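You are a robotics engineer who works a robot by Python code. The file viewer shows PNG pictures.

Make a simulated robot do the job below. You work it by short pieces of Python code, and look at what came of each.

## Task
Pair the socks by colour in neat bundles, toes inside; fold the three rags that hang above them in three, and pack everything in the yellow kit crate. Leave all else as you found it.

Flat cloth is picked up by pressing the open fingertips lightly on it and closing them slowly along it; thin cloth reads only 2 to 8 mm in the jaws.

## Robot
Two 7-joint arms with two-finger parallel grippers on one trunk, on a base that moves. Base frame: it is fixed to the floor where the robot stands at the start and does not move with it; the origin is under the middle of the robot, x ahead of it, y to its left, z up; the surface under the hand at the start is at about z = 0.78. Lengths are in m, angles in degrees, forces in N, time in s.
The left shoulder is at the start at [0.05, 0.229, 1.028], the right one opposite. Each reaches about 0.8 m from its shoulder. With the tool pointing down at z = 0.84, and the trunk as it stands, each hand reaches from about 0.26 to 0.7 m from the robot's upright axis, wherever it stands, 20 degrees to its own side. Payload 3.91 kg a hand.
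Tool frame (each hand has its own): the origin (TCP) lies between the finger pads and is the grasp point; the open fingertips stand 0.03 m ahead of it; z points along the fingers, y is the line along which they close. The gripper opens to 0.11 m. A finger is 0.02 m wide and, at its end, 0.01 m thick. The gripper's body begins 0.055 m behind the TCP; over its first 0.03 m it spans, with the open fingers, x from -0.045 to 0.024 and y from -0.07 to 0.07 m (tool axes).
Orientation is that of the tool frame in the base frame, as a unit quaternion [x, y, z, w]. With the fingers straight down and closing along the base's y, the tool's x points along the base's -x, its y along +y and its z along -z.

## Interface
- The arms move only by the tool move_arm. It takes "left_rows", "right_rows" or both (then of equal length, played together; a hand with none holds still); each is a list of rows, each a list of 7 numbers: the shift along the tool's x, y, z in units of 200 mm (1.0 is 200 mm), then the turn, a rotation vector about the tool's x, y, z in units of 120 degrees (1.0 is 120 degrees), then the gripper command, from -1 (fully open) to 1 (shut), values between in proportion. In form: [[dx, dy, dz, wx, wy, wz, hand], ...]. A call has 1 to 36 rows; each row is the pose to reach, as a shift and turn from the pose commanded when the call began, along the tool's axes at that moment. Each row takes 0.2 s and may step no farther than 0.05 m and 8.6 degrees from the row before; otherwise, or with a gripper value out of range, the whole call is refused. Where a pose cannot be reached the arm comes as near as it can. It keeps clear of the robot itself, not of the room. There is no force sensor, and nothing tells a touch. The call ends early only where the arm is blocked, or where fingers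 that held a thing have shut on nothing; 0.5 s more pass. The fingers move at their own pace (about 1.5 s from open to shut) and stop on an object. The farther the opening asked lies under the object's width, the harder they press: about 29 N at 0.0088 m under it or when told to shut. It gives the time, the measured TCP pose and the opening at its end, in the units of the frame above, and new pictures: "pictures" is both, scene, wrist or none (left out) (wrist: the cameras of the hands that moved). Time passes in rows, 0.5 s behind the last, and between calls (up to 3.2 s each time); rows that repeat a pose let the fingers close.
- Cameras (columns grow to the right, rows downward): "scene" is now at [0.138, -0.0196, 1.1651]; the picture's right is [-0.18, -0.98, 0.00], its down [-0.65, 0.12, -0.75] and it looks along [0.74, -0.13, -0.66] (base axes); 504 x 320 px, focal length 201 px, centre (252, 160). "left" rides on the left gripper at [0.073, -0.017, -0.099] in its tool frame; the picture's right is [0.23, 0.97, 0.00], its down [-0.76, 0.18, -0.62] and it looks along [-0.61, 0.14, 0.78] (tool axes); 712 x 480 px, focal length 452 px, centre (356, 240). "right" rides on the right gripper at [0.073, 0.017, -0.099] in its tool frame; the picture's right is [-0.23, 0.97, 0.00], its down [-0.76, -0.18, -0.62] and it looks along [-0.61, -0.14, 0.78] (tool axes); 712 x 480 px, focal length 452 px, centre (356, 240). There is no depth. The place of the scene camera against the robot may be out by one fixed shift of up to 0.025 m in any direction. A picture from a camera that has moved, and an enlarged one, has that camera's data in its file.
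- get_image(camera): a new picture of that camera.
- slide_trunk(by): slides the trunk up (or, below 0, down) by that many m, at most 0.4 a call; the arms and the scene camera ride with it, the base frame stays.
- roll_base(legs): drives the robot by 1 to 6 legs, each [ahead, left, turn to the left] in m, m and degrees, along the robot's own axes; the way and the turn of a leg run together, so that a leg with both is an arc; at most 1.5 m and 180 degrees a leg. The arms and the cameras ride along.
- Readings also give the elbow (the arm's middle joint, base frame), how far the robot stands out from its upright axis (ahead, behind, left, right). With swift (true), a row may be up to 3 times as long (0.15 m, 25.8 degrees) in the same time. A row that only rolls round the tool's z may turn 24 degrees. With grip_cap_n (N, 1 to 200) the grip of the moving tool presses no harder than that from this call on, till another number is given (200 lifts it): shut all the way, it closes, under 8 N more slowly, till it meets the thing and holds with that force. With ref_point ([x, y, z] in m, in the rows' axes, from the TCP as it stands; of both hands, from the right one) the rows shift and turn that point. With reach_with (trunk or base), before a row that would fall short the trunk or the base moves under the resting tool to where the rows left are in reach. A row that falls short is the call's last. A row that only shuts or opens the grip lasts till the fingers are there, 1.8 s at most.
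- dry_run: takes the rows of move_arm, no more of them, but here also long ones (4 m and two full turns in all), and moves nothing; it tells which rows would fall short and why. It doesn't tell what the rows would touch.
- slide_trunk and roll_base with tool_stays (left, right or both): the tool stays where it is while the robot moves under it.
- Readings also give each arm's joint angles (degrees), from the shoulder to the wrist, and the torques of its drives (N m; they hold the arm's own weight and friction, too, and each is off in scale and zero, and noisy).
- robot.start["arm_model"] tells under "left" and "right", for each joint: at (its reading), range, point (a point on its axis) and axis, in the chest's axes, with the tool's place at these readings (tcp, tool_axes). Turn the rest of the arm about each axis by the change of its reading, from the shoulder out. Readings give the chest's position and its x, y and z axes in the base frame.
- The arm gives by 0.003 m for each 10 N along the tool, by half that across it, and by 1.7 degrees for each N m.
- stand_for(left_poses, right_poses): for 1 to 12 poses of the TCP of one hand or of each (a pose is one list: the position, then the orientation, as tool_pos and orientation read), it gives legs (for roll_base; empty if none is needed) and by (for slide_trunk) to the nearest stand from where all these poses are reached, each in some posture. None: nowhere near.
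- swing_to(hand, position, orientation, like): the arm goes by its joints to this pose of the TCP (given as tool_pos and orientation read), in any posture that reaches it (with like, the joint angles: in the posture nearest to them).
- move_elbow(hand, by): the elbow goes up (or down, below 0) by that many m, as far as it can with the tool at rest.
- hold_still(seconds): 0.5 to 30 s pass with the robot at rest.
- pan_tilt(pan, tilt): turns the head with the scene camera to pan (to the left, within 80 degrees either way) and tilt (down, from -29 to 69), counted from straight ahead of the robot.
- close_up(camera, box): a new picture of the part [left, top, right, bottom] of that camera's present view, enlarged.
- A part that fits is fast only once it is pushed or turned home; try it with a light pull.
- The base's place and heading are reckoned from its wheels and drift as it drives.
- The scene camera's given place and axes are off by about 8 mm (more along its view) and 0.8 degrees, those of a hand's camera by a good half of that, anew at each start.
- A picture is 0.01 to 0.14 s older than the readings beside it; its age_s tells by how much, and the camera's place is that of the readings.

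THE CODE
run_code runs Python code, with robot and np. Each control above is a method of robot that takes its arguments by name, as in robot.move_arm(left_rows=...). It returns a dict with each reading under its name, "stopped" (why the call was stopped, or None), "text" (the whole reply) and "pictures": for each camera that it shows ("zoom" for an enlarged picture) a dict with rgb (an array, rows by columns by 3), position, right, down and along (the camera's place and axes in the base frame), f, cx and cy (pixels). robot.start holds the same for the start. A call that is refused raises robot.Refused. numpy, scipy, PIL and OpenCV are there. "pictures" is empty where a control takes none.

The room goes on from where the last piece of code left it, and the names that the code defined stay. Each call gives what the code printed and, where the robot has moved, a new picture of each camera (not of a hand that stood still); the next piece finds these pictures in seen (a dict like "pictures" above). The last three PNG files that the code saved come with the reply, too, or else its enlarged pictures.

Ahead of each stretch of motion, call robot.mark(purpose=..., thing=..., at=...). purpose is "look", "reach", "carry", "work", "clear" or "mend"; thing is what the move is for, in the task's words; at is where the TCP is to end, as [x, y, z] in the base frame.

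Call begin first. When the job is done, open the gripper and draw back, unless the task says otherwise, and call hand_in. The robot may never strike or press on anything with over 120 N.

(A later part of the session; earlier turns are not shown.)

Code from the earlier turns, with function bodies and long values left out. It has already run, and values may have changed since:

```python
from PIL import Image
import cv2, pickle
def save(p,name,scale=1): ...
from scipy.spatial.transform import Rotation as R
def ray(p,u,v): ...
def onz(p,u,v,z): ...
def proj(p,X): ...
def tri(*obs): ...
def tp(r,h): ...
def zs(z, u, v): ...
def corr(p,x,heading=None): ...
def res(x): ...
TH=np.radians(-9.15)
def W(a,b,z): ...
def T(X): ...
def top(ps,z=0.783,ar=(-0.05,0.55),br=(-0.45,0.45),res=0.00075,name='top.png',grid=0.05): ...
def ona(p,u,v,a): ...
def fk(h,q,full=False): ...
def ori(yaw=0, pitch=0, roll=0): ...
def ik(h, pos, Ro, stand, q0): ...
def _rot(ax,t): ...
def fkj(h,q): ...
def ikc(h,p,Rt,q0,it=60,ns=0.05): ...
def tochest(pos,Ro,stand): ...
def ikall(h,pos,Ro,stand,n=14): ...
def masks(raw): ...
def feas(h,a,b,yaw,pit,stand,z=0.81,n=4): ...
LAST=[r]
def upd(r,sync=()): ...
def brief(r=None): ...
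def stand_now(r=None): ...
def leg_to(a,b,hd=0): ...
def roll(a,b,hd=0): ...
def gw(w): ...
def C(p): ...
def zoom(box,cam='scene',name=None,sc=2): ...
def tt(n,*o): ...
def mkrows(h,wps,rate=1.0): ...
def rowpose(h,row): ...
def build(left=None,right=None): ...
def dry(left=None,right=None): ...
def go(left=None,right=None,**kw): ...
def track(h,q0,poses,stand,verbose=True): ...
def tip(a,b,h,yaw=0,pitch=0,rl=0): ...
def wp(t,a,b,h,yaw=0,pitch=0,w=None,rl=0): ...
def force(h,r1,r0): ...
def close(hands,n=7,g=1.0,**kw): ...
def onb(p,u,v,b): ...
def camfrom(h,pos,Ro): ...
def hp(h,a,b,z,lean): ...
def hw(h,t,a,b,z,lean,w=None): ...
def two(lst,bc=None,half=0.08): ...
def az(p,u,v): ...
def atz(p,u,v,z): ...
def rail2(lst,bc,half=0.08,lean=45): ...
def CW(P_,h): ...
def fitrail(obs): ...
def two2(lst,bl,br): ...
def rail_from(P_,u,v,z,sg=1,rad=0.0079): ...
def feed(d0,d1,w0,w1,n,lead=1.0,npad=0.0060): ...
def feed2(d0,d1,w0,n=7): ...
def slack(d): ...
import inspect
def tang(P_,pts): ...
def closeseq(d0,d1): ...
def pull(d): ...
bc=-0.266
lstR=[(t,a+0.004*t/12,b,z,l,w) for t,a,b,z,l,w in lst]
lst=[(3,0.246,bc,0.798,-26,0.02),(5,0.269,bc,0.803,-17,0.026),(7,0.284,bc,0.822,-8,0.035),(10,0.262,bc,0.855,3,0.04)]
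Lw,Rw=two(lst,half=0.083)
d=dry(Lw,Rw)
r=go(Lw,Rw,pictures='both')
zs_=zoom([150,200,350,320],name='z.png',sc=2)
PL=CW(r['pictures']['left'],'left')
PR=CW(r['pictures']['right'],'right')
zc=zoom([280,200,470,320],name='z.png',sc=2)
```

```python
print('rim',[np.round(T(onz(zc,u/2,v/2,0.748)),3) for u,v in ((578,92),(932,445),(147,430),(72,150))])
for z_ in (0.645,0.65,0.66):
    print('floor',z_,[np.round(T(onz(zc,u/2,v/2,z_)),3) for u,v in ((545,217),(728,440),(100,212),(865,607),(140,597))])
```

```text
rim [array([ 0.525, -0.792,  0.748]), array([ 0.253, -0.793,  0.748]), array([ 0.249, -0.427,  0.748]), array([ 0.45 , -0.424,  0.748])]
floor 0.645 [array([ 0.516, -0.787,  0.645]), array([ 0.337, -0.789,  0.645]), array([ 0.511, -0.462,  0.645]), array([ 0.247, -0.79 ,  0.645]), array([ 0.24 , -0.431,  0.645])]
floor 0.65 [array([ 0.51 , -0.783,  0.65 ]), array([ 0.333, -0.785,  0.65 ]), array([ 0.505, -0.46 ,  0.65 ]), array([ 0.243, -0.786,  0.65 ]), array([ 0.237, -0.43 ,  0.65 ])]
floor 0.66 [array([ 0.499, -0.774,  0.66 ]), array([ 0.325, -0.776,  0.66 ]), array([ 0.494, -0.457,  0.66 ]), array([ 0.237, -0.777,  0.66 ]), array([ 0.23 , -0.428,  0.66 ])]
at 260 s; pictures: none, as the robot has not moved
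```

```python
def both(lst,bc,half,da=(0,0),dz=(0,0)):
    """lst: (t,a,z,lean,w[,bc]); da,dz: per-hand offsets (left,right)"""
    Lw=[hw('left',x[0],x[1]+da[0],(x[5] if len(x)>5 else bc)+half,x[2]+dz[0],x[3],x[4]) for x in lst]
    Rw=[hw('right',x[0],x[1]+da[1],(x[5] if len(x)>5 else bc)-half,x[2]+dz[1],x[3],x[4]) for x in lst]
    return Lw,Rw
def run(Lw,Rw,purpose,thing,**kw):
    d=dry(Lw,Rw);assert 'every row' in d['text'],d['text']
    robot.mark(purpose=purpose,thing=thing,at=[float(x) for x in (Lw or Rw)[-1][1]])
    r=go(Lw,Rw,pictures='both',**kw);brief();return r
print('cam low',ona(zs_,58/2,33/2,0.245),ona(zs_,862/2,45/2,0.245))
R0=LAST[0]
bc=-0.263;HF=0.079;DA=(0.0025,-0.0025)
Lw,Rw=both([(3,0.232,0.805,0,0.04),(6,0.230,0.7805,0,0.04)],bc,HF,DA)
r=run(Lw,Rw,'reach','checked rag')
print(force('left',r,R0),force('right',r,R0))
```

```text
cam low [ 0.245  -0.0909  0.9777] [ 0.245  -0.432   0.9787]
6 rows every row is in reach
t 262.3 stopped None stand (-0.2639, -0.3058, 0.65, 1.03)
  left [ 0.2326 -0.1838  0.8108] cmd [ 0.2325 -0.184   0.8105] w 0.0381 q [104.6, 26.0, -116.4, 88.6, 104.3, -71.0, -33.2] tq [14.11, 0.5, 4.8, -0.57, -0.04, 0.34, -0.02]
  right [ 0.2277 -0.3414  0.8115] cmd [ 0.2275 -0.342   0.8105] w 0.0398 q [92.7, 16.9, -99.0, 82.8, 93.4, -82.1, -24.1] tq [8.63, 0.13, 5.11, -0.03, 0.11, -0.04, -0.05]
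[ 0.7774 -0.1315  0.1868] [ 0.439  -0.0679  3.1063]
at 262 s; pictures: scene, right, left
```

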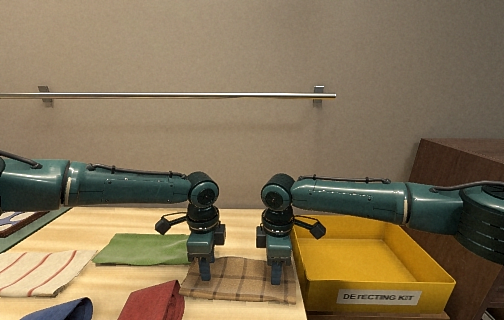

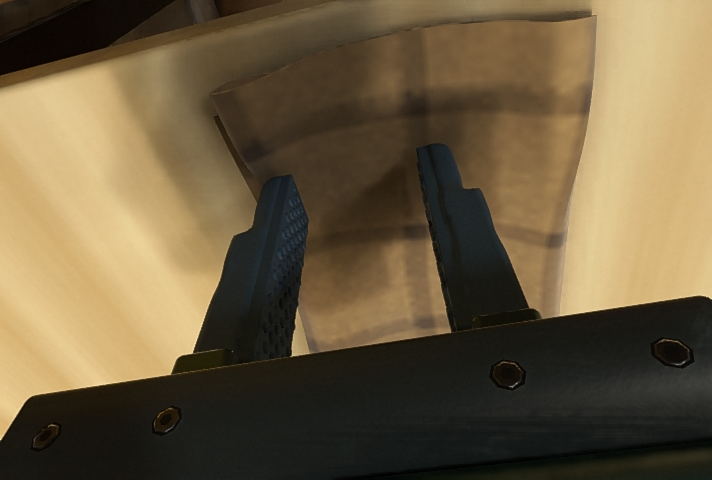

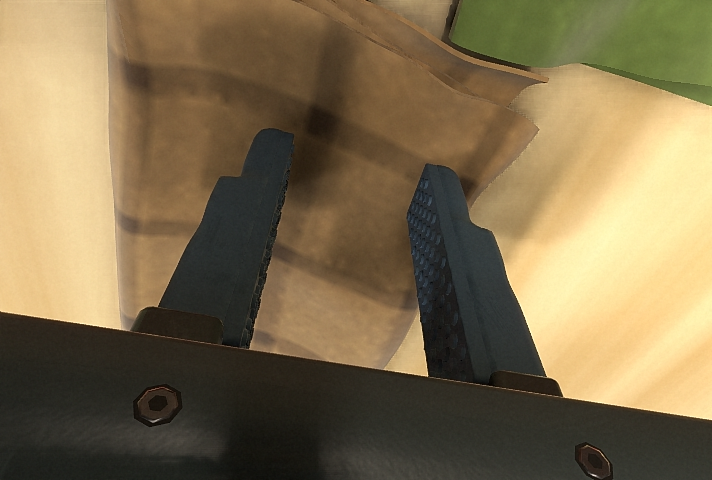

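```python
DZ=(-0.0017,0.0)
Lw,Rw=both([(1,0.230,0.7793,0,0.04),(2,0.230,0.7793,0,0.037),(9,0.230,0.7793,0,0.004),(10,0.230,0.7797,0,0.0)],bc,HF,DA,DZ)
r=run(Lw,Rw,'work','checked rag')
print(force('left',r,R0),force('right',r,R0))
zs_=zoom([150,220,330,320],name='z.png',sc=2)
```

```text
10 rows every row is in reach
t 270.7 stopped None stand (-0.2639, -0.3058, 0.65, 1.03)
  left [ 0.2318 -0.1848  0.8098] cmd [ 0.2325 -0.184   0.808 ] w 0.0029 q [104.3, 26.1, -116.1, 88.7, 104.1, -70.8, -33.2] tq [12.88, 0.67, 4.06, -0.97, -0.15, -0.03, -0.07]
  right [ 0.2275 -0.3416  0.8122] cmd [ 0.2275 -0.342   0.8097] w 0.0066 q [92.6, 17.0, -98.8, 82.8, 93.4, -82.2, -24.2] tq [8.31, 1.17, 4.22, -0.17, 0.05, -0.21, 0.01]
[ 1.2018 -1.7867  2.0999] [0.3606 1.2882 4.2223]
at 271 s; pictures: scene, right, left, z.png
```

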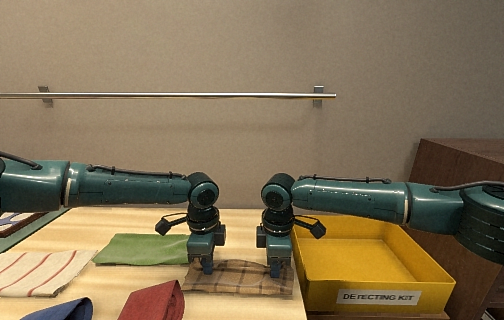

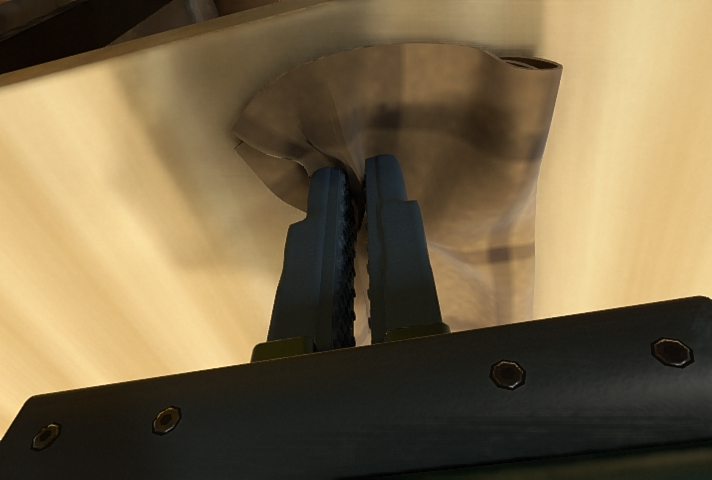

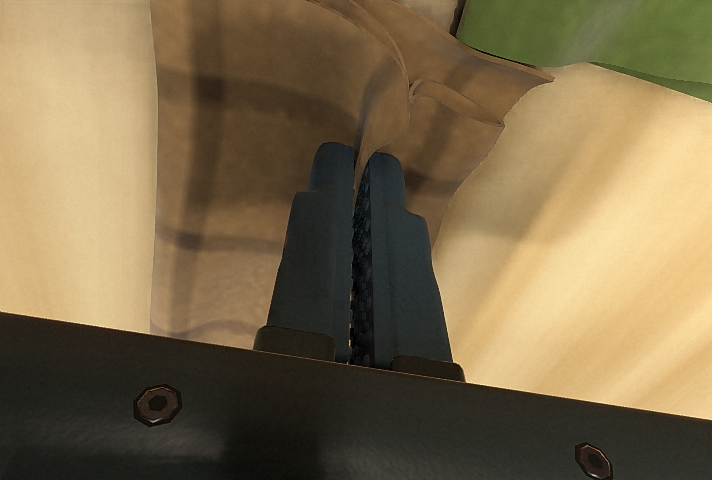

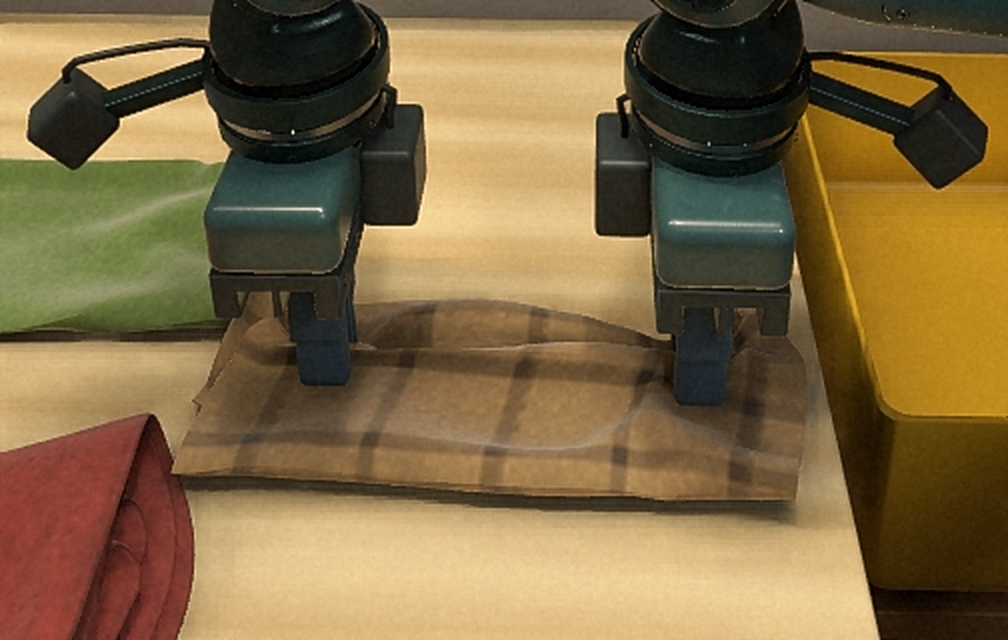

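```python
zb=zoom([300,20,570,220],'left','zb.png',1);za=zoom([210,30,450,220],'right','za.png',1)
```

```text
at 271 s; pictures: zb.png, za.png
```

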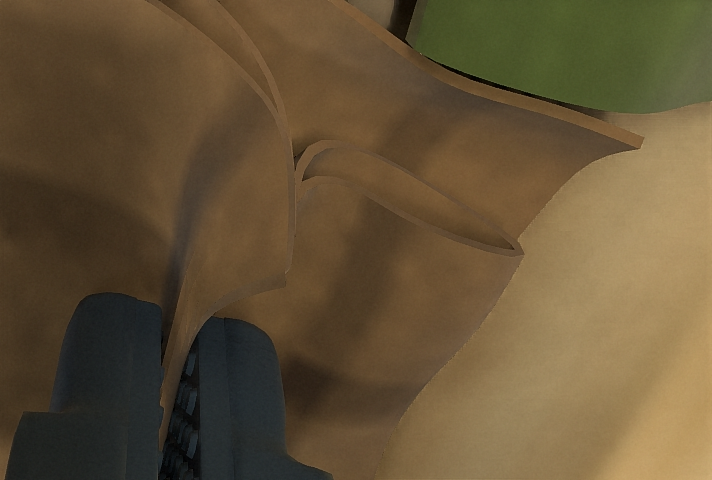

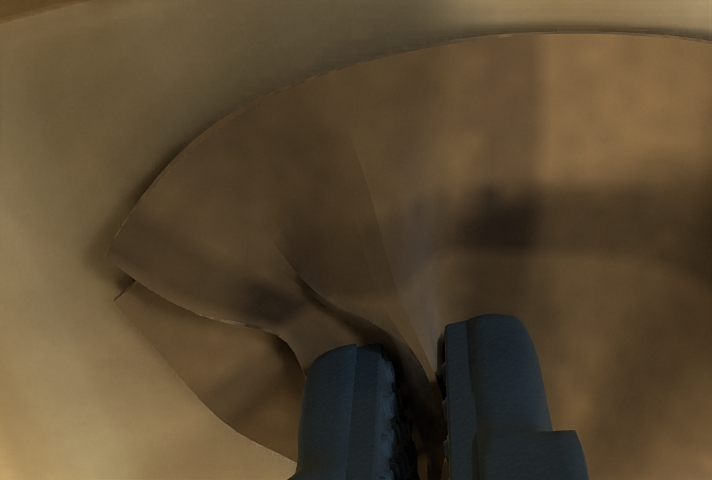

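```python
bl=bc+HF
Lw=[hw('left',1,0.2325,bl,0.7785,0,0.010),hw('left',4,0.2315,bl,0.7795,0,0.038),hw('left',6,0.238,bl,0.792,-1,0.044),hw('left',8,0.2515,bl,0.790,-3,0.047),hw('left',10,0.2515,bl,0.778,-3,0.047)]
r=run(Lw,None,'mend','checked rag')
print(force('left',r,R0))
zb=zoom([300,20,570,260],'left','zb.png',1)
zs_=zoom([150,220,330,320],name='z.png',sc=2)
```

```text
10 rows every row is in reach
t 273.9 stopped None stand (-0.2639, -0.3058, 0.65, 1.0319)
  left [ 0.2525 -0.1846  0.81  ] cmd [ 0.2531 -0.184   0.808 ] w 0.0471 q [102.3, 22.8, -115.5, 79.8, 107.6, -74.0, -39.1] tq [13.82, 0.45, 4.15, -0.8, -0.01, 0.4, -0.08]
  right [ 0.2276 -0.3416  0.8121] cmd [ 0.2275 -0.342   0.8097] w 0.0066 q [92.4, 16.9, -98.9, 82.7, 93.2, -82.0, -24.2] tq [7.99, -0.26, 4.55, 0.38, 0.07, 0.09, 0.02]
[ 0.5232 -0.0331  1.3085]
at 274 s; pictures: scene, left, zb.png, z.png
```

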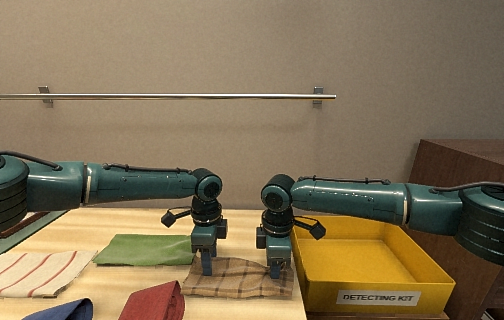

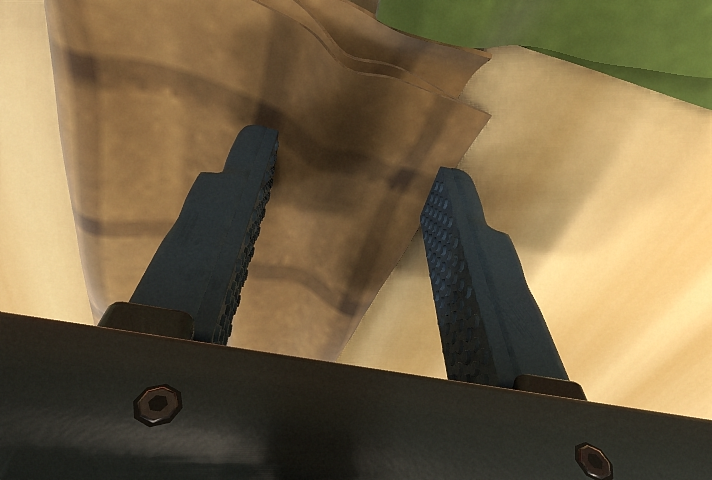

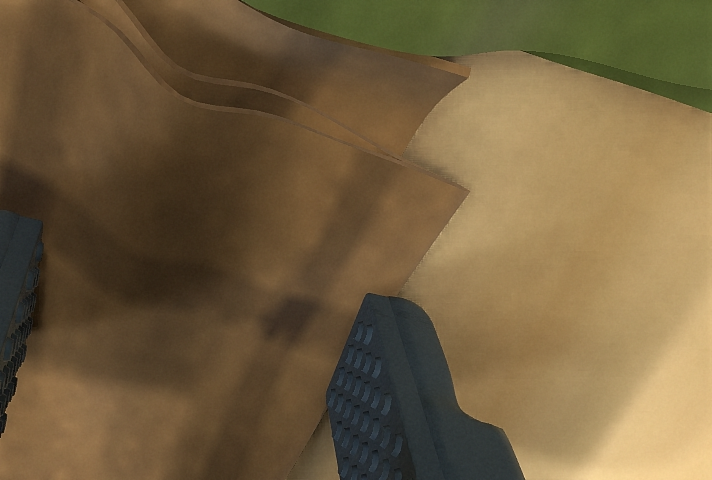

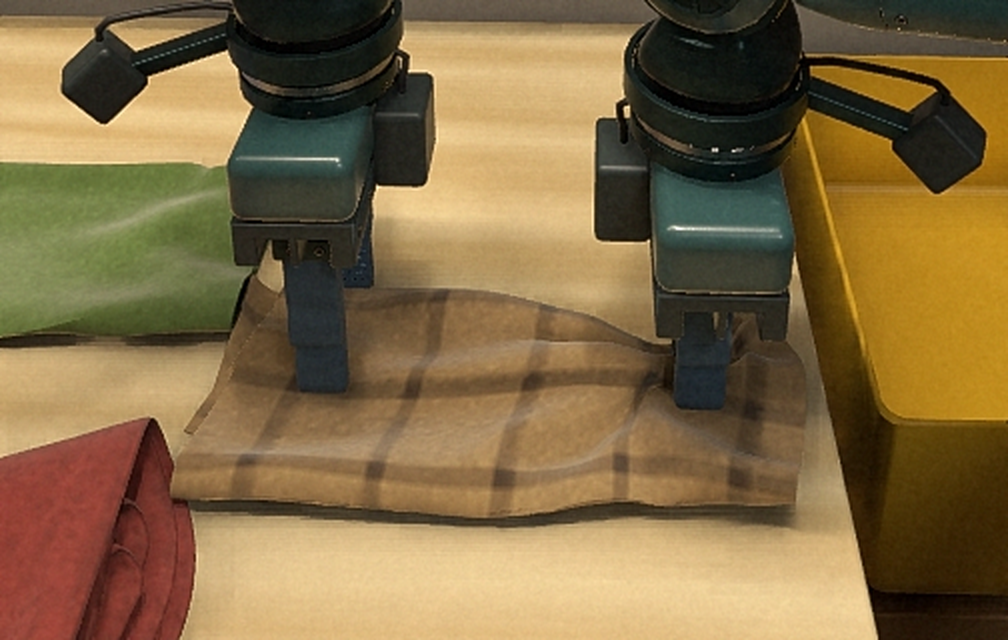

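```python
def sweep(h,t0,an,b,z,w0,n=9,l0=-3,l1=-7):
    out=[];st=(w0-0.004)/n
    for i in range(1,n+1):
        w=w0-st*i;out.append(hw(h,t0+i,an+min(w0,w+0.8*st)/2,b,z,l0+(l1-l0)*i/n,w))
    out.append(hw(h,t0+n+1,an+0.003,b,z,l1,0.0));return out
Lw=[hw('left',1,0.2535,bl,0.786,-3,0.052),hw('left',2,0.2565,bl,0.786,-3,0.056),hw('left',4,0.2565,bl,0.7772,-3,0.056)]+sweep('left',4,0.2285,bl,0.7772,0.056)
r=run(Lw,None,'mend','checked rag')
zb=zoom([280,20,550,260],'left','zb.png',1)
zs_=zoom([150,220,330,320],name='z.png',sc=2)
```

```text
14 rows every row is in reach
t 277.0 stopped None stand (-0.2639, -0.3058, 0.65, 1.0318)
  left [ 0.2348 -0.1848  0.809 ] cmd [ 0.2352 -0.184   0.807 ] w 0.0066 q [101.4, 23.8, -114.1, 81.1, 109.5, -76.8, -38.9] tq [13.39, 0.9, 4.1, -0.37, 0.02, 0.06, -0.01]
  right [ 0.2276 -0.3415  0.8121] cmd [ 0.2275 -0.342   0.8097] w 0.0066 q [92.4, 16.9, -98.9, 82.7, 93.2, -82.0, -24.2] tq [7.85, -0.06, 4.14, -0.03, 0.07, 0.0, 0.01]
at 277 s; pictures: scene, left, zb.png, z.png
```

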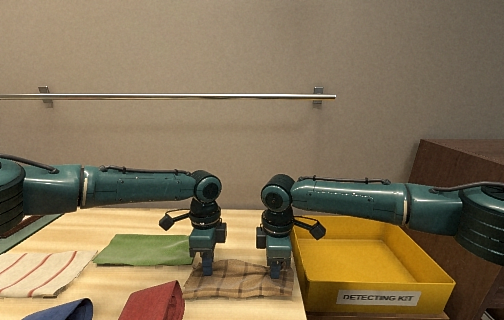

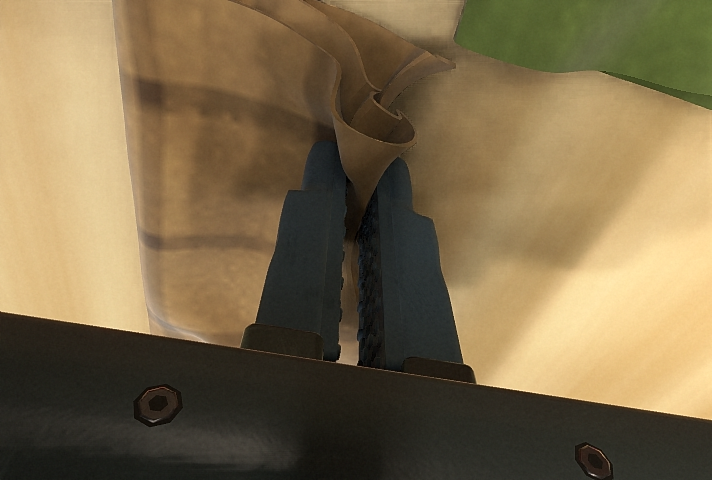

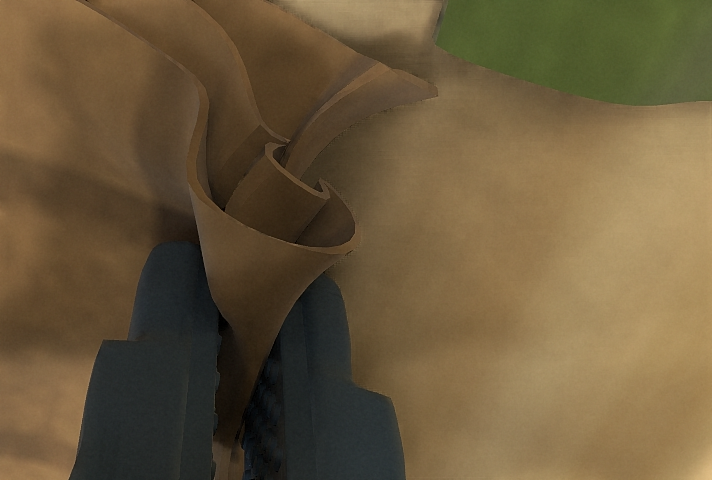

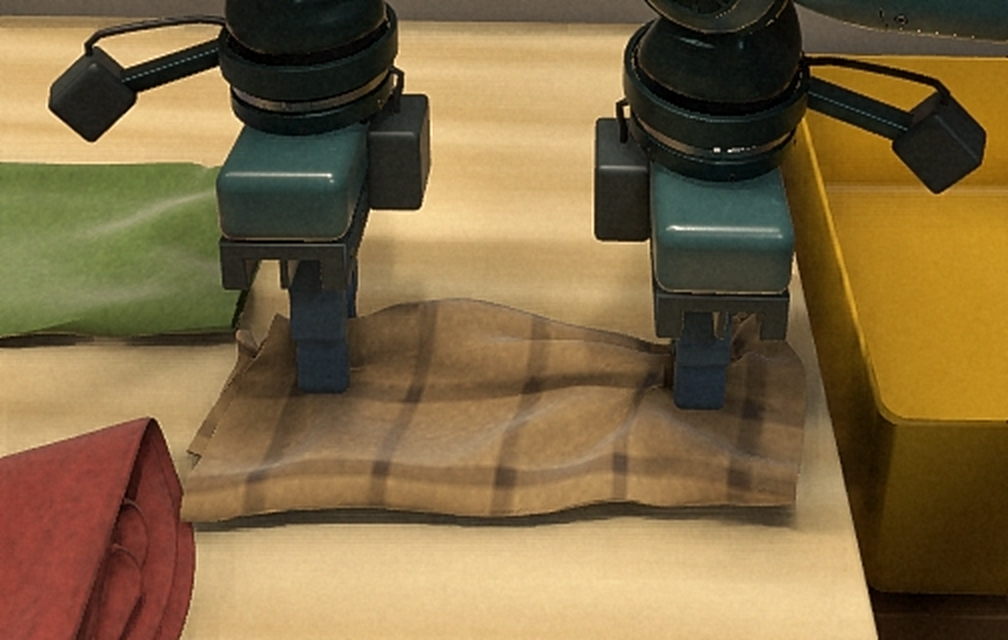

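```python
sc_=C(r['pictures']['scene'])
print('top far-left',ona(sc_,421,139.5,0.51),onb(sc_,421,139.5,-0.81))
print('top edge',onb(sc_,503,163,-0.81),onb(sc_,503,163,-0.83))
for h in ('left','right'): print(h,'elbow',T(np.array(r[h+'_elbow'])) if h+'_elbow' in r else [k for k in r if 'elbow' in k])
print([k for k in r])
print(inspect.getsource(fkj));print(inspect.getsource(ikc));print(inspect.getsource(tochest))
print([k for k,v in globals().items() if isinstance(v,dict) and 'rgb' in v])
```

```text
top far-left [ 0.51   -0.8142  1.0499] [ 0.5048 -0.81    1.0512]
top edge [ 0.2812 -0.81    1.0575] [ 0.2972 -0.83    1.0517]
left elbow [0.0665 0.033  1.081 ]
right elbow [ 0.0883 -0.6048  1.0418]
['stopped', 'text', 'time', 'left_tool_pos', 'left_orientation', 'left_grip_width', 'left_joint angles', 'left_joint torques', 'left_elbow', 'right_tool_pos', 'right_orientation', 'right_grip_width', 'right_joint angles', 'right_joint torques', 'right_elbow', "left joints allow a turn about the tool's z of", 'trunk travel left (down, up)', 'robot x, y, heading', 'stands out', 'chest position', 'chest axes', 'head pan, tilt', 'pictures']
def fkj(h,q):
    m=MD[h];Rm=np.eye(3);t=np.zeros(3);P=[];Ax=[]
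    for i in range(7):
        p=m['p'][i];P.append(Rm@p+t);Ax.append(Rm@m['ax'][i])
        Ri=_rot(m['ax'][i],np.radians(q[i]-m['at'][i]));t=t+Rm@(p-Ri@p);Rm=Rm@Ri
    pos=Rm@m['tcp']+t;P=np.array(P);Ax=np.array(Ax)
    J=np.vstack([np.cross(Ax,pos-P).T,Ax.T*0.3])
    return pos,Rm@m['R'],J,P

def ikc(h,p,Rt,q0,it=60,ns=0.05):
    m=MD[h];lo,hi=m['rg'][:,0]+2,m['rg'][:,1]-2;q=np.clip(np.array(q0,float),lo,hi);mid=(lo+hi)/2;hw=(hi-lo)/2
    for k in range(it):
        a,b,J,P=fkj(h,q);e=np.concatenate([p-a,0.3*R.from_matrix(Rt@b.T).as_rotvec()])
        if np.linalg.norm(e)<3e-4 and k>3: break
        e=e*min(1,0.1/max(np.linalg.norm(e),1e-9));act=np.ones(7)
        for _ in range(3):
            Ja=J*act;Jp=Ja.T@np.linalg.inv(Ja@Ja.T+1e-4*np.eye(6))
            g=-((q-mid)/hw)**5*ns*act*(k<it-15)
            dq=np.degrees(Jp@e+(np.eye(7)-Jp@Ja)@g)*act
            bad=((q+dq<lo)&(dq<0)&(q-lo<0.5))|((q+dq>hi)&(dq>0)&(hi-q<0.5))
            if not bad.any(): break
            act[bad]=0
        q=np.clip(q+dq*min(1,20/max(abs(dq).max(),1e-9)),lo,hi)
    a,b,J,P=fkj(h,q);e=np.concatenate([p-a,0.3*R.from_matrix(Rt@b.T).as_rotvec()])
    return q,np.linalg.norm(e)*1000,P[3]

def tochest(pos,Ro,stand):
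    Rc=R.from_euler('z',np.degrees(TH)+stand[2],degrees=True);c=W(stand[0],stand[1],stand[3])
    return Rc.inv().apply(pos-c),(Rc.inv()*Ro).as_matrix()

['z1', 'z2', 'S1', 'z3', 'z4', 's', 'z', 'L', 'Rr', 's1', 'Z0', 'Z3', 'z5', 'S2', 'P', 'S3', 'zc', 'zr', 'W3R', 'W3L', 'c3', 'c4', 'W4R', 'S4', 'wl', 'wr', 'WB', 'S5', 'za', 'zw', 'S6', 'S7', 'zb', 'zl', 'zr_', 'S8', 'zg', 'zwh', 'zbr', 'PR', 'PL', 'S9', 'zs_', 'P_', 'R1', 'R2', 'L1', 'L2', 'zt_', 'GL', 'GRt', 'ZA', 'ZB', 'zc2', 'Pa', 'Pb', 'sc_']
at 277 s; pictures: none, as the robot has not moved
```

```python
def armpts(h,q,stand):
    p,Rt,J,P=fkj(h,q);Rc=R.from_euler('z',np.degrees(TH)+stand[2],degrees=True);c=W(stand[0],stand[1],stand[3])
    return np.array([T(c+Rc.apply(x)) for x in list(P)+[p]])
def boxd(x,lo=(0.19,-1.6,0),hi=(0.52,-0.812,1.055)):
    return np.linalg.norm(np.maximum(0,np.maximum(np.array(lo)-x,x-np.array(hi))),axis=-1)
def clear(q,stand):
    P=armpts('right',q,stand);s_=np.linspace(0,1,20)[:,None]
    return round(float(boxd(P[3]+(P[5]-P[3])*s_).min()),3),round(float(boxd(P[3])),3)
print(armpts('right',r['right_joint angles'],stand_now()))
print(r['trunk travel left (down, up)'],r['stands out'])
CB=-0.596
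def sim(stand,lst,cb=CB,half=HF,verbose=False):
    res={}
    for h,sg in (('left',1),('right',-1)):
        poses=[hp(h,a,cb+sg*half,z,l) for a,z,l in lst]
        o=track(h,LAST[0][h+'_joint angles'],poses,stand,verbose)
        res[h]=[round(e,1) for q,e in o]+[('elb',round(o[-1][0][3]))]
        if h=='right': res['clear']=[clear(q,stand) for q,e in o]
    return res
lst=[(0.27,0.86,0),(0.27,0.72,0),(0.32,0.655,0),(0.37,0.66,-5)]
for st in [(-0.28,-0.55,0,1.03),(-0.28,-0.55,0,0.95),(-0.28,-0.50,-6,0.95),(-0.27,-0.50,-6,1.03),(-0.25,-0.52,-5,1.03),(-0.27,-0.47,-10,0.95),(-0.24,-0.55,0,1.03)]:
    print(st,sim(st,lst))
```

```text
[[-0.212  -0.4698  1.0318]
 [-0.2113 -0.5342  1.0318]
 [-0.1221 -0.5603  1.0355]
 [ 0.0917 -0.602   1.0413]
 [ 0.1486 -0.5231  1.0294]
 [ 0.2307 -0.3384  1.0016]
 [ 0.2309 -0.3384  0.9466]
 [ 0.2314 -0.3382  0.8116]]
[-0.252, 0.251] [0.58, 0.3, 0.41, 0.36]
(-0.28, -0.55, 0, 1.03) {'left': [np.float64(0.0), np.float64(0.0), np.float64(0.0), np.float64(58.5), ('elb', 25)], 'right': [np.float64(0.0), np.float64(0.0), np.float64(0.0), np.float64(38.5), ('elb', 24)], 'clear': [(0.045, 0.133), (0.041, 0.129), (0.054, 0.121), (0.075, 0.125)]}
(-0.28, -0.55, 0, 0.95) {'left': [np.float64(0.0), np.float64(0.0), np.float64(0.0), np.float64(39.8), ('elb', 4)], 'right': [np.float64(0.0), np.float64(0.0), np.float64(0.0), np.float64(24.6), ('elb', 24)], 'clear': [(0.046, 0.137), (0.039, 0.13), (0.042, 0.116), (0.073, 0.118)]}
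(-0.28, -0.5, -6, 0.95) {'left': [np.float64(0.0), np.float64(0.0), np.float64(0.0), np.float64(37.7), ('elb', 26)], 'right': [np.float64(0.0), np.float64(0.0), np.float64(0.0), np.float64(41.3), ('elb', 24)], 'clear': [(0.068, 0.165), (0.061, 0.159), (0.072, 0.142), (0.093, 0.15)]}
(-0.27, -0.5, -6, 1.03) {'left': [np.float64(0.0), np.float64(0.0), np.float64(0.0), np.float64(38.1), ('elb', 4)], 'right': [np.float64(0.0), np.float64(0.0), np.float64(0.0), np.float64(41.0), ('elb', 4)], 'clear': [(0.061, 0.156), (0.058, 0.151), (0.077, 0.14), (0.124, 0.178)]}
(-0.25, -0.52, -5, 1.03) {'left': [np.float64(0.0), np.float64(0.0), np.float64(0.0), np.float64(22.7), ('elb', 24)], 'right': [np.float64(0.0), np.float64(0.0), np.float64(0.0), np.float64(25.8), ('elb', 24)], 'clear': [(0.047, 0.135), (0.041, 0.129), (0.049, 0.116), (0.081, 0.121)]}
(-0.27, -0.47, -10, 0.95) {'left': [np.float64(0.0), np.float64(0.0), np.float64(0.0), np.float64(25.2), ('elb', 24)], 'right': [np.float64(0.0), np.float64(0.0), np.float64(0.0), np.float64(40.3), ('elb', 4)], 'clear': [(0.078, 0.176), (0.071, 0.171), (0.085, 0.154), (0.133, 0.194)]}
(-0.24, -0.55, 0, 1.03) {'left': [np.float64(0.0), np.float64(0.0), np.float64(0.0), np.float64(23.4), ('elb', 24)], 'right': [np.float64(0.0), np.float64(0.0), np.float64(0.0), np.float64(0.1), ('elb', 21)], 'clear': [(0.03, 0.105), (0.02, 0.098), (0.02, 0.088), (0.073, 0.095)]}
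at 277 s; pictures: none, as the robot has not moved
```

```python
def clear(q,stand):
    P=armpts('right',q,stand);s_=np.linspace(0,1,20)[:,None];ax=(P[5]-P[4])/np.linalg.norm(P[5]-P[4]);e=P[4]-0.08*ax
    return round(float(boxd(e+(P[5]-e)*s_).min()),3)
lst=[(0.27,0.86,0),(0.27,0.72,0),(0.332,0.655,3),(0.35,0.655,3)]
res=[]
for b0 in (-0.42,-0.45,-0.48,-0.51):
  for hd in (-3,-6,-9,-12):
    for dist in (0.29,0.305):
        a0=0.02-np.sqrt(dist**2-(b0+0.35)**2)
        st=(round(a0,3),b0,hd,1.03);o=sim(st,lst)
        res.append((st,max(o['left'][:-1]),max(o['right'][:-1]),o['left'][-1][1],o['right'][-1][1],o['clear']))
for x in res:
    if x[1]<1 and x[2]<1: print(x)
print(len(res))
```

```text
((np.float64(-0.252), -0.45, -9, 1.03), np.float64(0.0), np.float64(0.0), 29, 32, [0.061, 0.058, 0.071, 0.086])
((np.float64(-0.252), -0.45, -12, 1.03), np.float64(0.0), np.float64(0.1), 39, 17, [0.067, 0.064, 0.084, 0.11])
((np.float64(-0.239), -0.48, -3, 1.03), np.float64(0.0), np.float64(0.0), 30, 54, [0.04, 0.033, 0.032, 0.037])
((np.float64(-0.239), -0.48, -6, 1.03), np.float64(0.0), np.float64(0.0), 40, 48, [0.045, 0.038, 0.041, 0.048])
((np.float64(-0.256), -0.48, -6, 1.03), np.float64(0.0), np.float64(0.0), 27, 37, [0.051, 0.046, 0.056, 0.067])
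((np.float64(-0.239), -0.48, -9, 1.03), np.float64(0.0), np.float64(0.0), 47, 40, [0.049, 0.044, 0.051, 0.061])
((np.float64(-0.256), -0.48, -9, 1.03), np.float64(0.0), np.float64(0.0), 37, 27, [0.056, 0.052, 0.067, 0.085])
((np.float64(-0.239), -0.48, -12, 1.03), np.float64(0.0), np.float64(0.0), 53, 31, [0.054, 0.049, 0.062, 0.077])
((np.float64(-0.222), -0.51, -3, 1.03), np.float64(0.0), np.float64(0.0), 49, 60, [0.03, 0.016, 0.012, 0.014])
((np.float64(-0.24), -0.51, -3, 1.03), np.float64(0.0), np.float64(0.0), 40, 52, [0.035, 0.025, 0.025, 0.029])
((np.float64(-0.222), -0.51, -6, 1.03), np.float64(0.0), np.float64(0.0), 55, 54, [0.034, 0.021, 0.02, 0.024])
((np.float64(-0.24), -0.51, -6, 1.03), np.float64(0.0), np.float64(0.0), 47, 45, [0.039, 0.03, 0.034, 0.041])
((np.float64(-0.222), -0.51, -9, 1.03), np.float64(0.0), np.float64(0.0), 60, 48, [0.037, 0.027, 0.029, 0.035])
((np.float64(-0.24), -0.51, -9, 1.03), np.float64(0.0), np.float64(0.0), 53, 38, [0.043, 0.036, 0.045, 0.055])
((np.float64(-0.222), -0.51, -12, 1.03), np.float64(0.0), np.float64(0.0), 65, 42, [0.041, 0.033, 0.039, 0.048])
((np.float64(-0.24), -0.51, -12, 1.03), np.float64(0.0), np.float64(0.0), 58, 28, [0.048, 0.043, 0.057, 0.073])
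32
at 277 s; pictures: none, as the robot has not moved
```

```python
names=['S1','S2','S3','S4','S5','S6','S7','S8','S9','s1']
ims=[]
for n in names:
    p=globals()[n];im=np.ascontiguousarray(p['rgb']).copy();im=cv2.resize(im,(504,320));cv2.putText(im,n,(5,20),0,0.7,(0,255,255),2);ims.append(im)
    print(n,np.round(T(np.array(p['position'])),3),np.round(p['along'],2))
ims.append(cv2.resize(np.ascontiguousarray(robot.start['pictures']['scene']['rgb']),(504,320)));ims.append(ims[0]*0)
Image.fromarray(np.vstack([np.hstack(ims[i:i+3]) for i in range(0,12,3)])).save('all.png')
```

```text
S1 [-0.283  0.01   1.237] [ 0.98 -0.17 -0.14]
S2 [-0.331  0.025  1.131] [ 0.47 -0.   -0.88]
S3 [-0.174 -0.094  1.158] [ 0.72 -0.17 -0.67]
S4 [-0.169  0.183  1.158] [ 0.72 -0.18 -0.67]
S5 [-0.169  0.183  1.158] [ 0.72 -0.18 -0.67]
S6 [-0.169  0.394  1.158] [ 0.72 -0.18 -0.67]
S7 [-0.173  0.004  1.159] [ 0.72 -0.18 -0.67]
S8 [-0.156  0.016  1.206] [ 0.93 -0.14 -0.34]
S9 [-0.093 -0.019  1.206] [ 0.93 -0.13 -0.34]
s1 [-0.3    0.016  1.23 ] [ 0.98 -0.15 -0.14]
at 277 s; pictures: all.png
```

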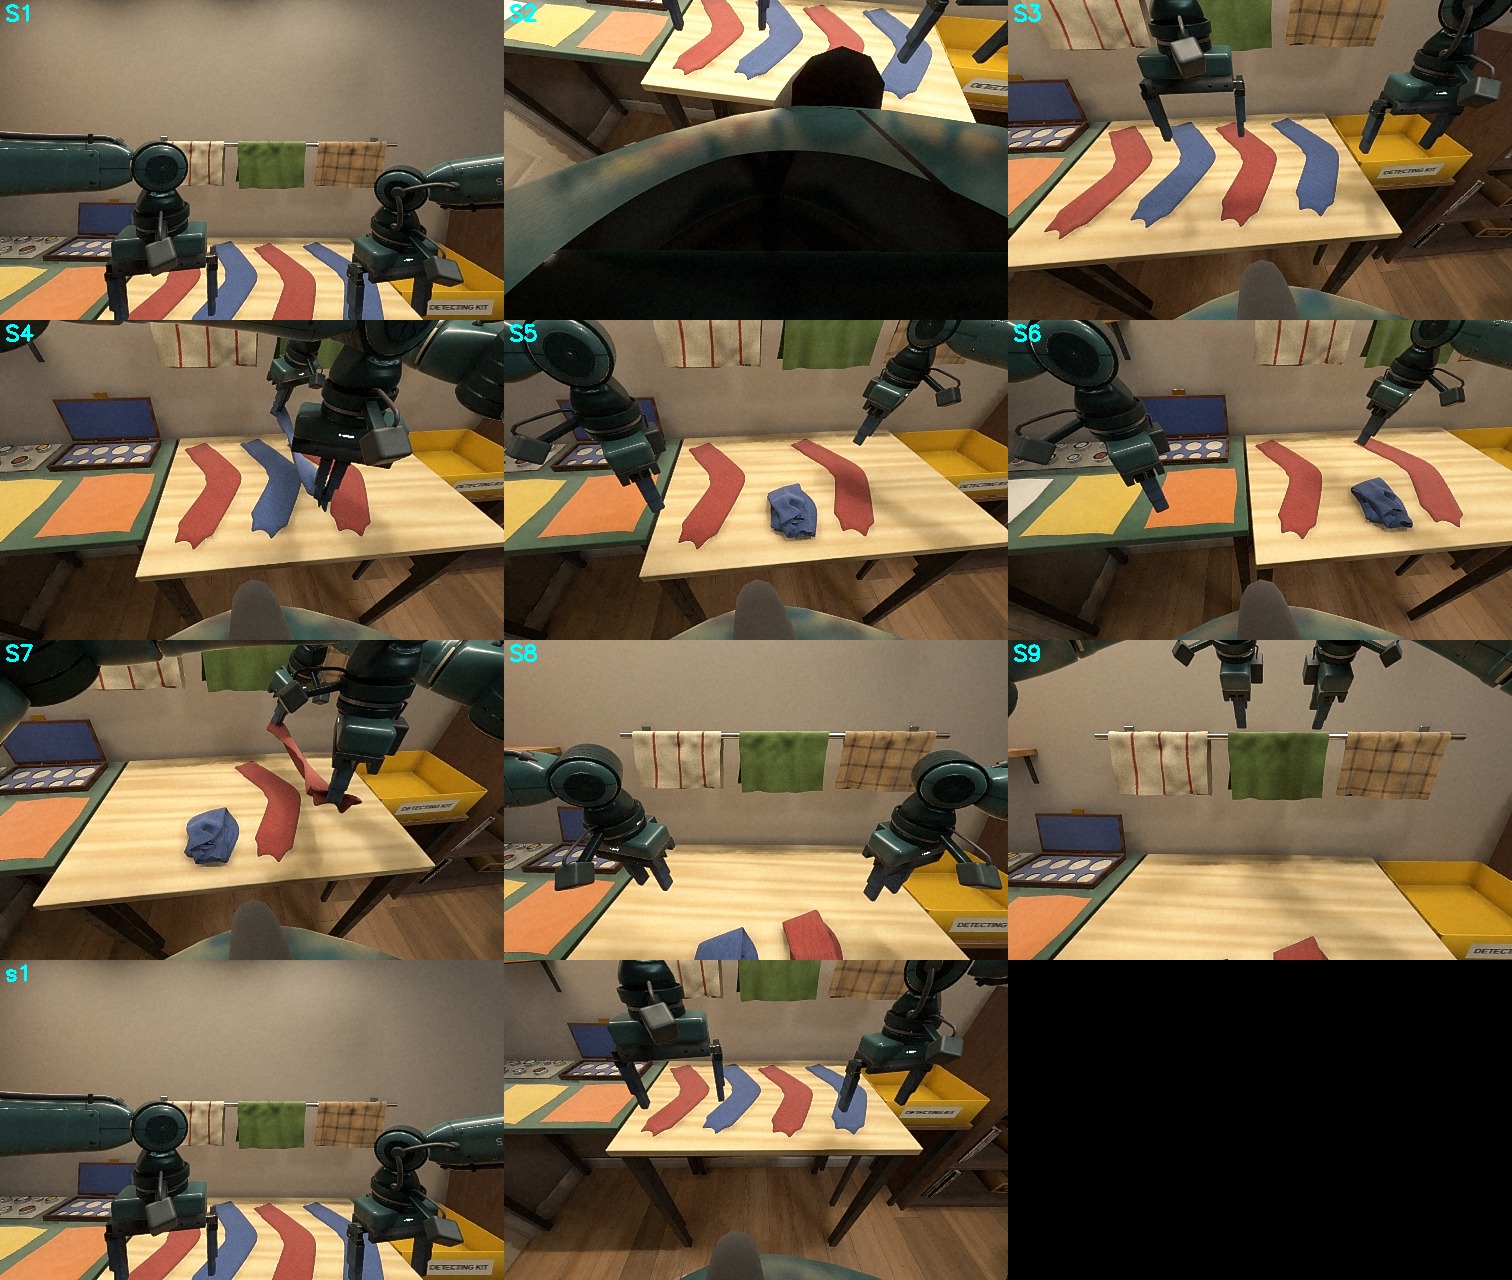

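```python
def pre(w,new,old=None):
    """waypoint given for stand `new` -> same arm pose at the present stand"""
    old=old or stand_now();t,p,Ro,g=w
    Rn=R.from_euler('z',new[2],degrees=True);Rold=R.from_euler('z',old[2],degrees=True);D=Rold*Rn.inv()
    return (t,W(old[0],old[1],0)+D.apply(p-W(new[0],new[1],0)),D*Ro,g)
def legs_for(sts):
    x,y,h0=LAST[0]['robot x, y, heading'];out=[]
    for a,b,hd in sts:
        tg=W(a,b,0);d=R.from_euler('z',-h0,degrees=True).apply(tg-np.array([x,y,0]))[:2];th=np.radians(hd+np.degrees(TH)-h0)
        M=np.eye(2) if abs(th)<1e-6 else np.array([[np.sin(th),-(1-np.cos(th))],[1-np.cos(th),np.sin(th)]])/th
        v=np.linalg.solve(M,d);out.append([float(v[0]),float(v[1]),float(np.degrees(th))]);x,y,h0=tg[0],tg[1],hd+np.degrees(TH)
    return out
def rolls(sts):
    r=robot.roll_base(legs=legs_for(sts));upd(r,('left','right'));return r
SC=(-0.256,-0.455,-10)
Lh,Rh=both([(11,0.272,0.875,0,None)],CB,HF,(0.001,-0.001))
Lw=[hw('left',3,0.226,bc+HF,0.805,-4),hw('left',6,0.228,bc+HF-0.01,0.85,0),pre(Lh[0],SC)]
Rw=[hw('right',3,0.222,bc-HF,0.806,0),hw('right',6,0.226,bc-HF-0.01,0.85,0),pre(Rh[0],SC)]
print(T(Lw[-1][1]),T(Rw[-1][1]))
r=run(Lw,Rw,'carry','checked rag')
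zs_=zoom([180,200,380,320],name='z.png',sc=2)
```

```text
[ 0.2674 -0.269   0.905 ] [ 0.2947 -0.4246  0.905 ]
11 rows every row is in reach
t 279.7 stopped None stand (-0.2639, -0.3058, 0.65, 1.0314)
  left [ 0.2672 -0.2688  0.905 ] cmd [ 0.2674 -0.269   0.905 ] w 0.0062 q [109.2, 10.0, -109.9, 68.9, 113.5, -82.3, -25.8] tq [15.6, 1.8, 4.83, -1.52, -0.13, 0.27, -0.07]
  right [ 0.2944 -0.4243  0.9051] cmd [ 0.2947 -0.4246  0.905 ] w 0.004 q [99.6, 22.0, -94.3, 68.9, 98.6, -92.5, -53.4] tq [10.11, 1.07, 5.36, -0.36, -0.03, 0.02, -0.02]
at 280 s; pictures: scene, right, left, z.png
```

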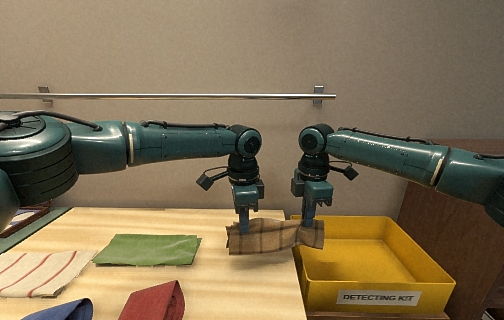

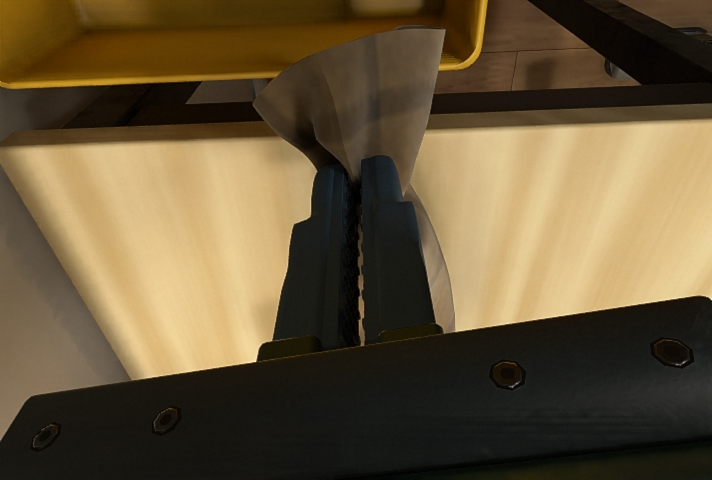

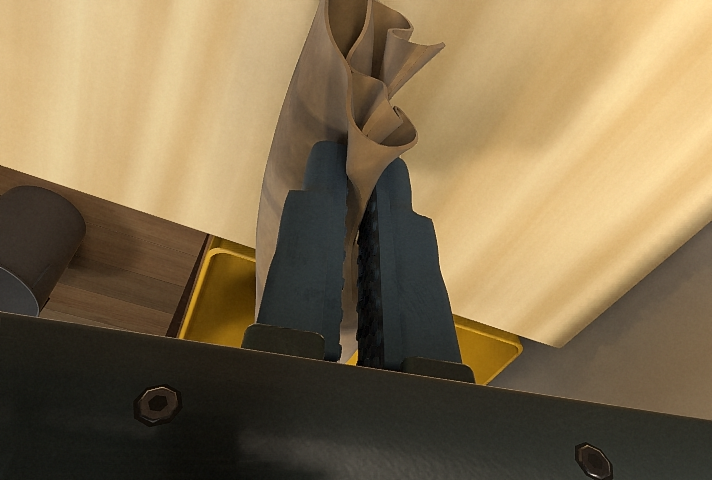

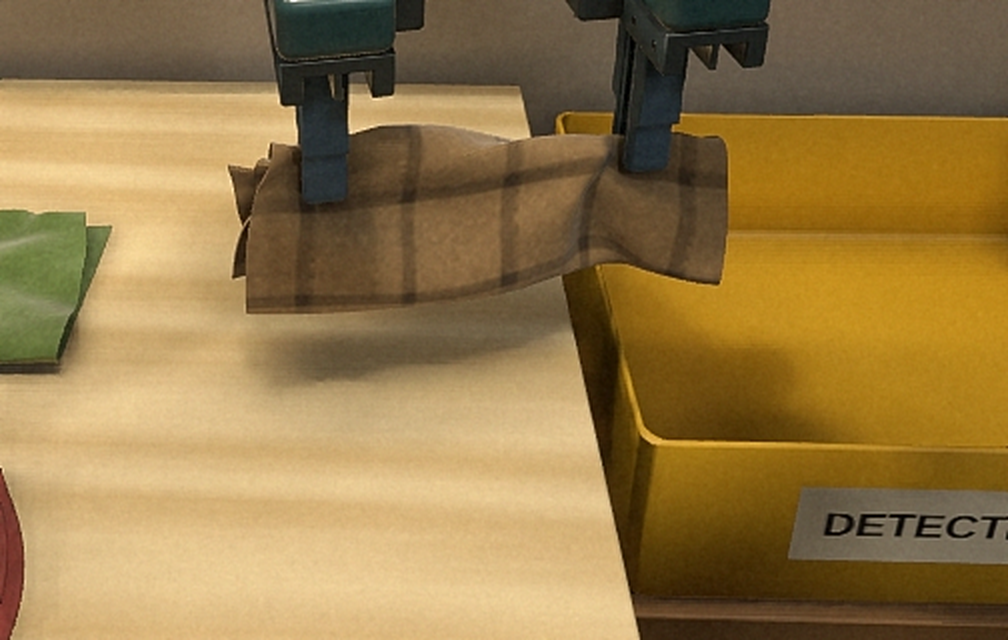

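```python
PL=CW(r['pictures']['left'],'left');PR=CW(r['pictures']['right'],'right')
for z_ in (0,0.2,0.4,0.6,0.8): print(z_,[np.round(T(onz(PL,u,v,z_)),3) for u,v in ((45,190),(80,235),(15,285))])
for z_ in (0.74,0.75,0.76):
    print(z_,'R',[np.round(T(onz(PR,u,v,z_)),3) for u,v in ((476,62),(3,86),(250,78),(487,0))],'L',[np.round(T(onz(PL,u,v,z_)),3) for u,v in ((208,250),(522,341),(182,338),(487,385))])
print('table corner R',T(onz(PR,0,147,0.78)),'L',T(onz(PL,560,348,0.78)),T(onz(PL,0,166,0.78)))
zb=zoom([0,150,240,340],'left','zb.png',1)
```

```text
0 [array([-0.236, -1.102,  0.   ]), array([-0.146, -1.222,  0.   ]), array([-0.315, -1.507,  0.   ])]
0.2 [array([-0.14 , -0.921,  0.2  ]), array([-0.068, -1.017,  0.2  ]), array([-0.203, -1.245,  0.2  ])]
0.4 [array([-0.045, -0.741,  0.4  ]), array([ 0.009, -0.813,  0.4  ]), array([-0.091, -0.983,  0.4  ])]
0.6 [array([ 0.051, -0.561,  0.6  ]), array([ 0.087, -0.608,  0.6  ]), array([ 0.02 , -0.721,  0.6  ])]
0.8 [array([ 0.147, -0.381,  0.8  ]), array([ 0.165, -0.404,  0.8  ]), array([ 0.132, -0.459,  0.8  ])]
0.74 R [array([ 0.228, -0.417,  0.74 ]), array([ 0.501, -0.416,  0.74 ]), array([ 0.357, -0.414,  0.74 ]), array([ 0.226, -0.448,  0.74 ])] L [array([ 0.227, -0.443,  0.74 ]), array([ 0.498, -0.436,  0.74 ]), array([ 0.228, -0.55 ,  0.74 ]), array([ 0.508, -0.503,  0.74 ])]
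0.75 R [array([ 0.23, -0.42,  0.75]), array([ 0.493, -0.419,  0.75 ]), array([ 0.354, -0.417,  0.75 ]), array([ 0.228, -0.45 ,  0.75 ])] L [array([ 0.227, -0.433,  0.75 ]), array([ 0.488, -0.427,  0.75 ]), array([ 0.228, -0.536,  0.75 ]), array([ 0.497, -0.491,  0.75 ])]
0.76 R [array([ 0.233, -0.424,  0.76 ]), array([ 0.485, -0.422,  0.76 ]), array([ 0.352, -0.42 ,  0.76 ]), array([ 0.231, -0.452,  0.76 ])] L [array([ 0.228, -0.424,  0.76 ]), array([ 0.478, -0.418,  0.76 ]), array([ 0.229, -0.523,  0.76 ]), array([ 0.486, -0.48 ,  0.76 ])]
table corner R [ 0.4879 -0.3963  0.78  ] L [ 0.4877 -0.3949  0.78  ] [ 0.1158 -0.392   0.78  ]
at 280 s; pictures: zb.png
```

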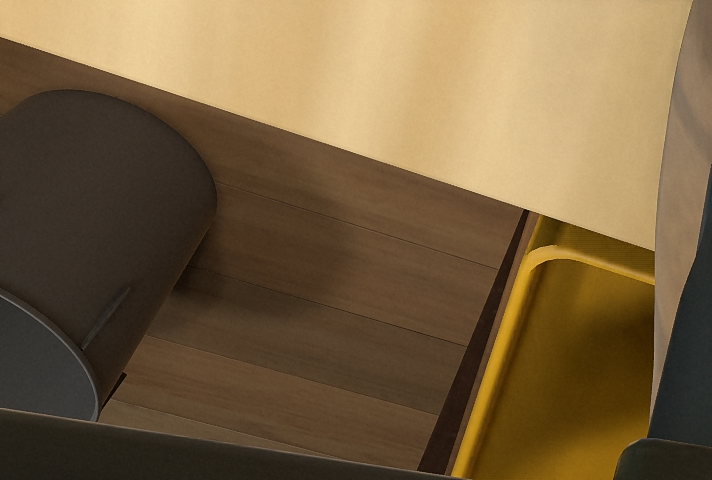

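```python
robot.mark(purpose='carry',thing='checked rag',at=[float(x) for x in W(0.272,CB,0.905)])
r=rolls([(-0.277,-0.365,-4),SC]);print(r['stopped']);brief()
for h in ('left','right'): print(h,T(np.array(r[h+'_elbow'])))
print(clear(r['right_joint angles'],stand_now()))
pl=robot.get_image(camera='left')['pictures']['left'];pr=robot.get_image(camera='right')['pictures']['right']
save(pl,'l.png',1);save(pr,'r.png',1);save(r['pictures']['scene'],'s.png',2)
```

```text
stopped in leg 2: the robot was blocked (the scanner: something stands in the base's way); the commanded pose is now the measured one
t 283.9 stopped stopped in leg 2: the robot was blocked (the scanner: something stands in the base's way); the commanded pose is now the measured one stand (-0.2733, -0.4003, -6.75, 1.0317)
  left [ 0.2636 -0.4285  0.9051] cmd [ 0.2636 -0.4285  0.9051] w 0.0062 q [109.3, 10.1, -109.8, 69.0, 113.5, -82.3, -25.8] tq [15.21, 1.23, 4.6, -1.63, -0.05, 0.2, -0.05]
  right [ 0.2714 -0.5859  0.9047] cmd [ 0.2714 -0.5859  0.9047] w 0.004 q [99.5, 22.0, -94.3, 68.9, 98.5, -92.5, -53.3] tq [10.71, 0.35, 5.16, -0.37, 0.04, 0.01, -0.02]
left [ 0.1004 -0.1774  1.1272]
right [ 0.03   -0.7641  1.079 ]
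0.125
at 284 s; pictures: scene, right, left, l.png, r.png, s.png
```

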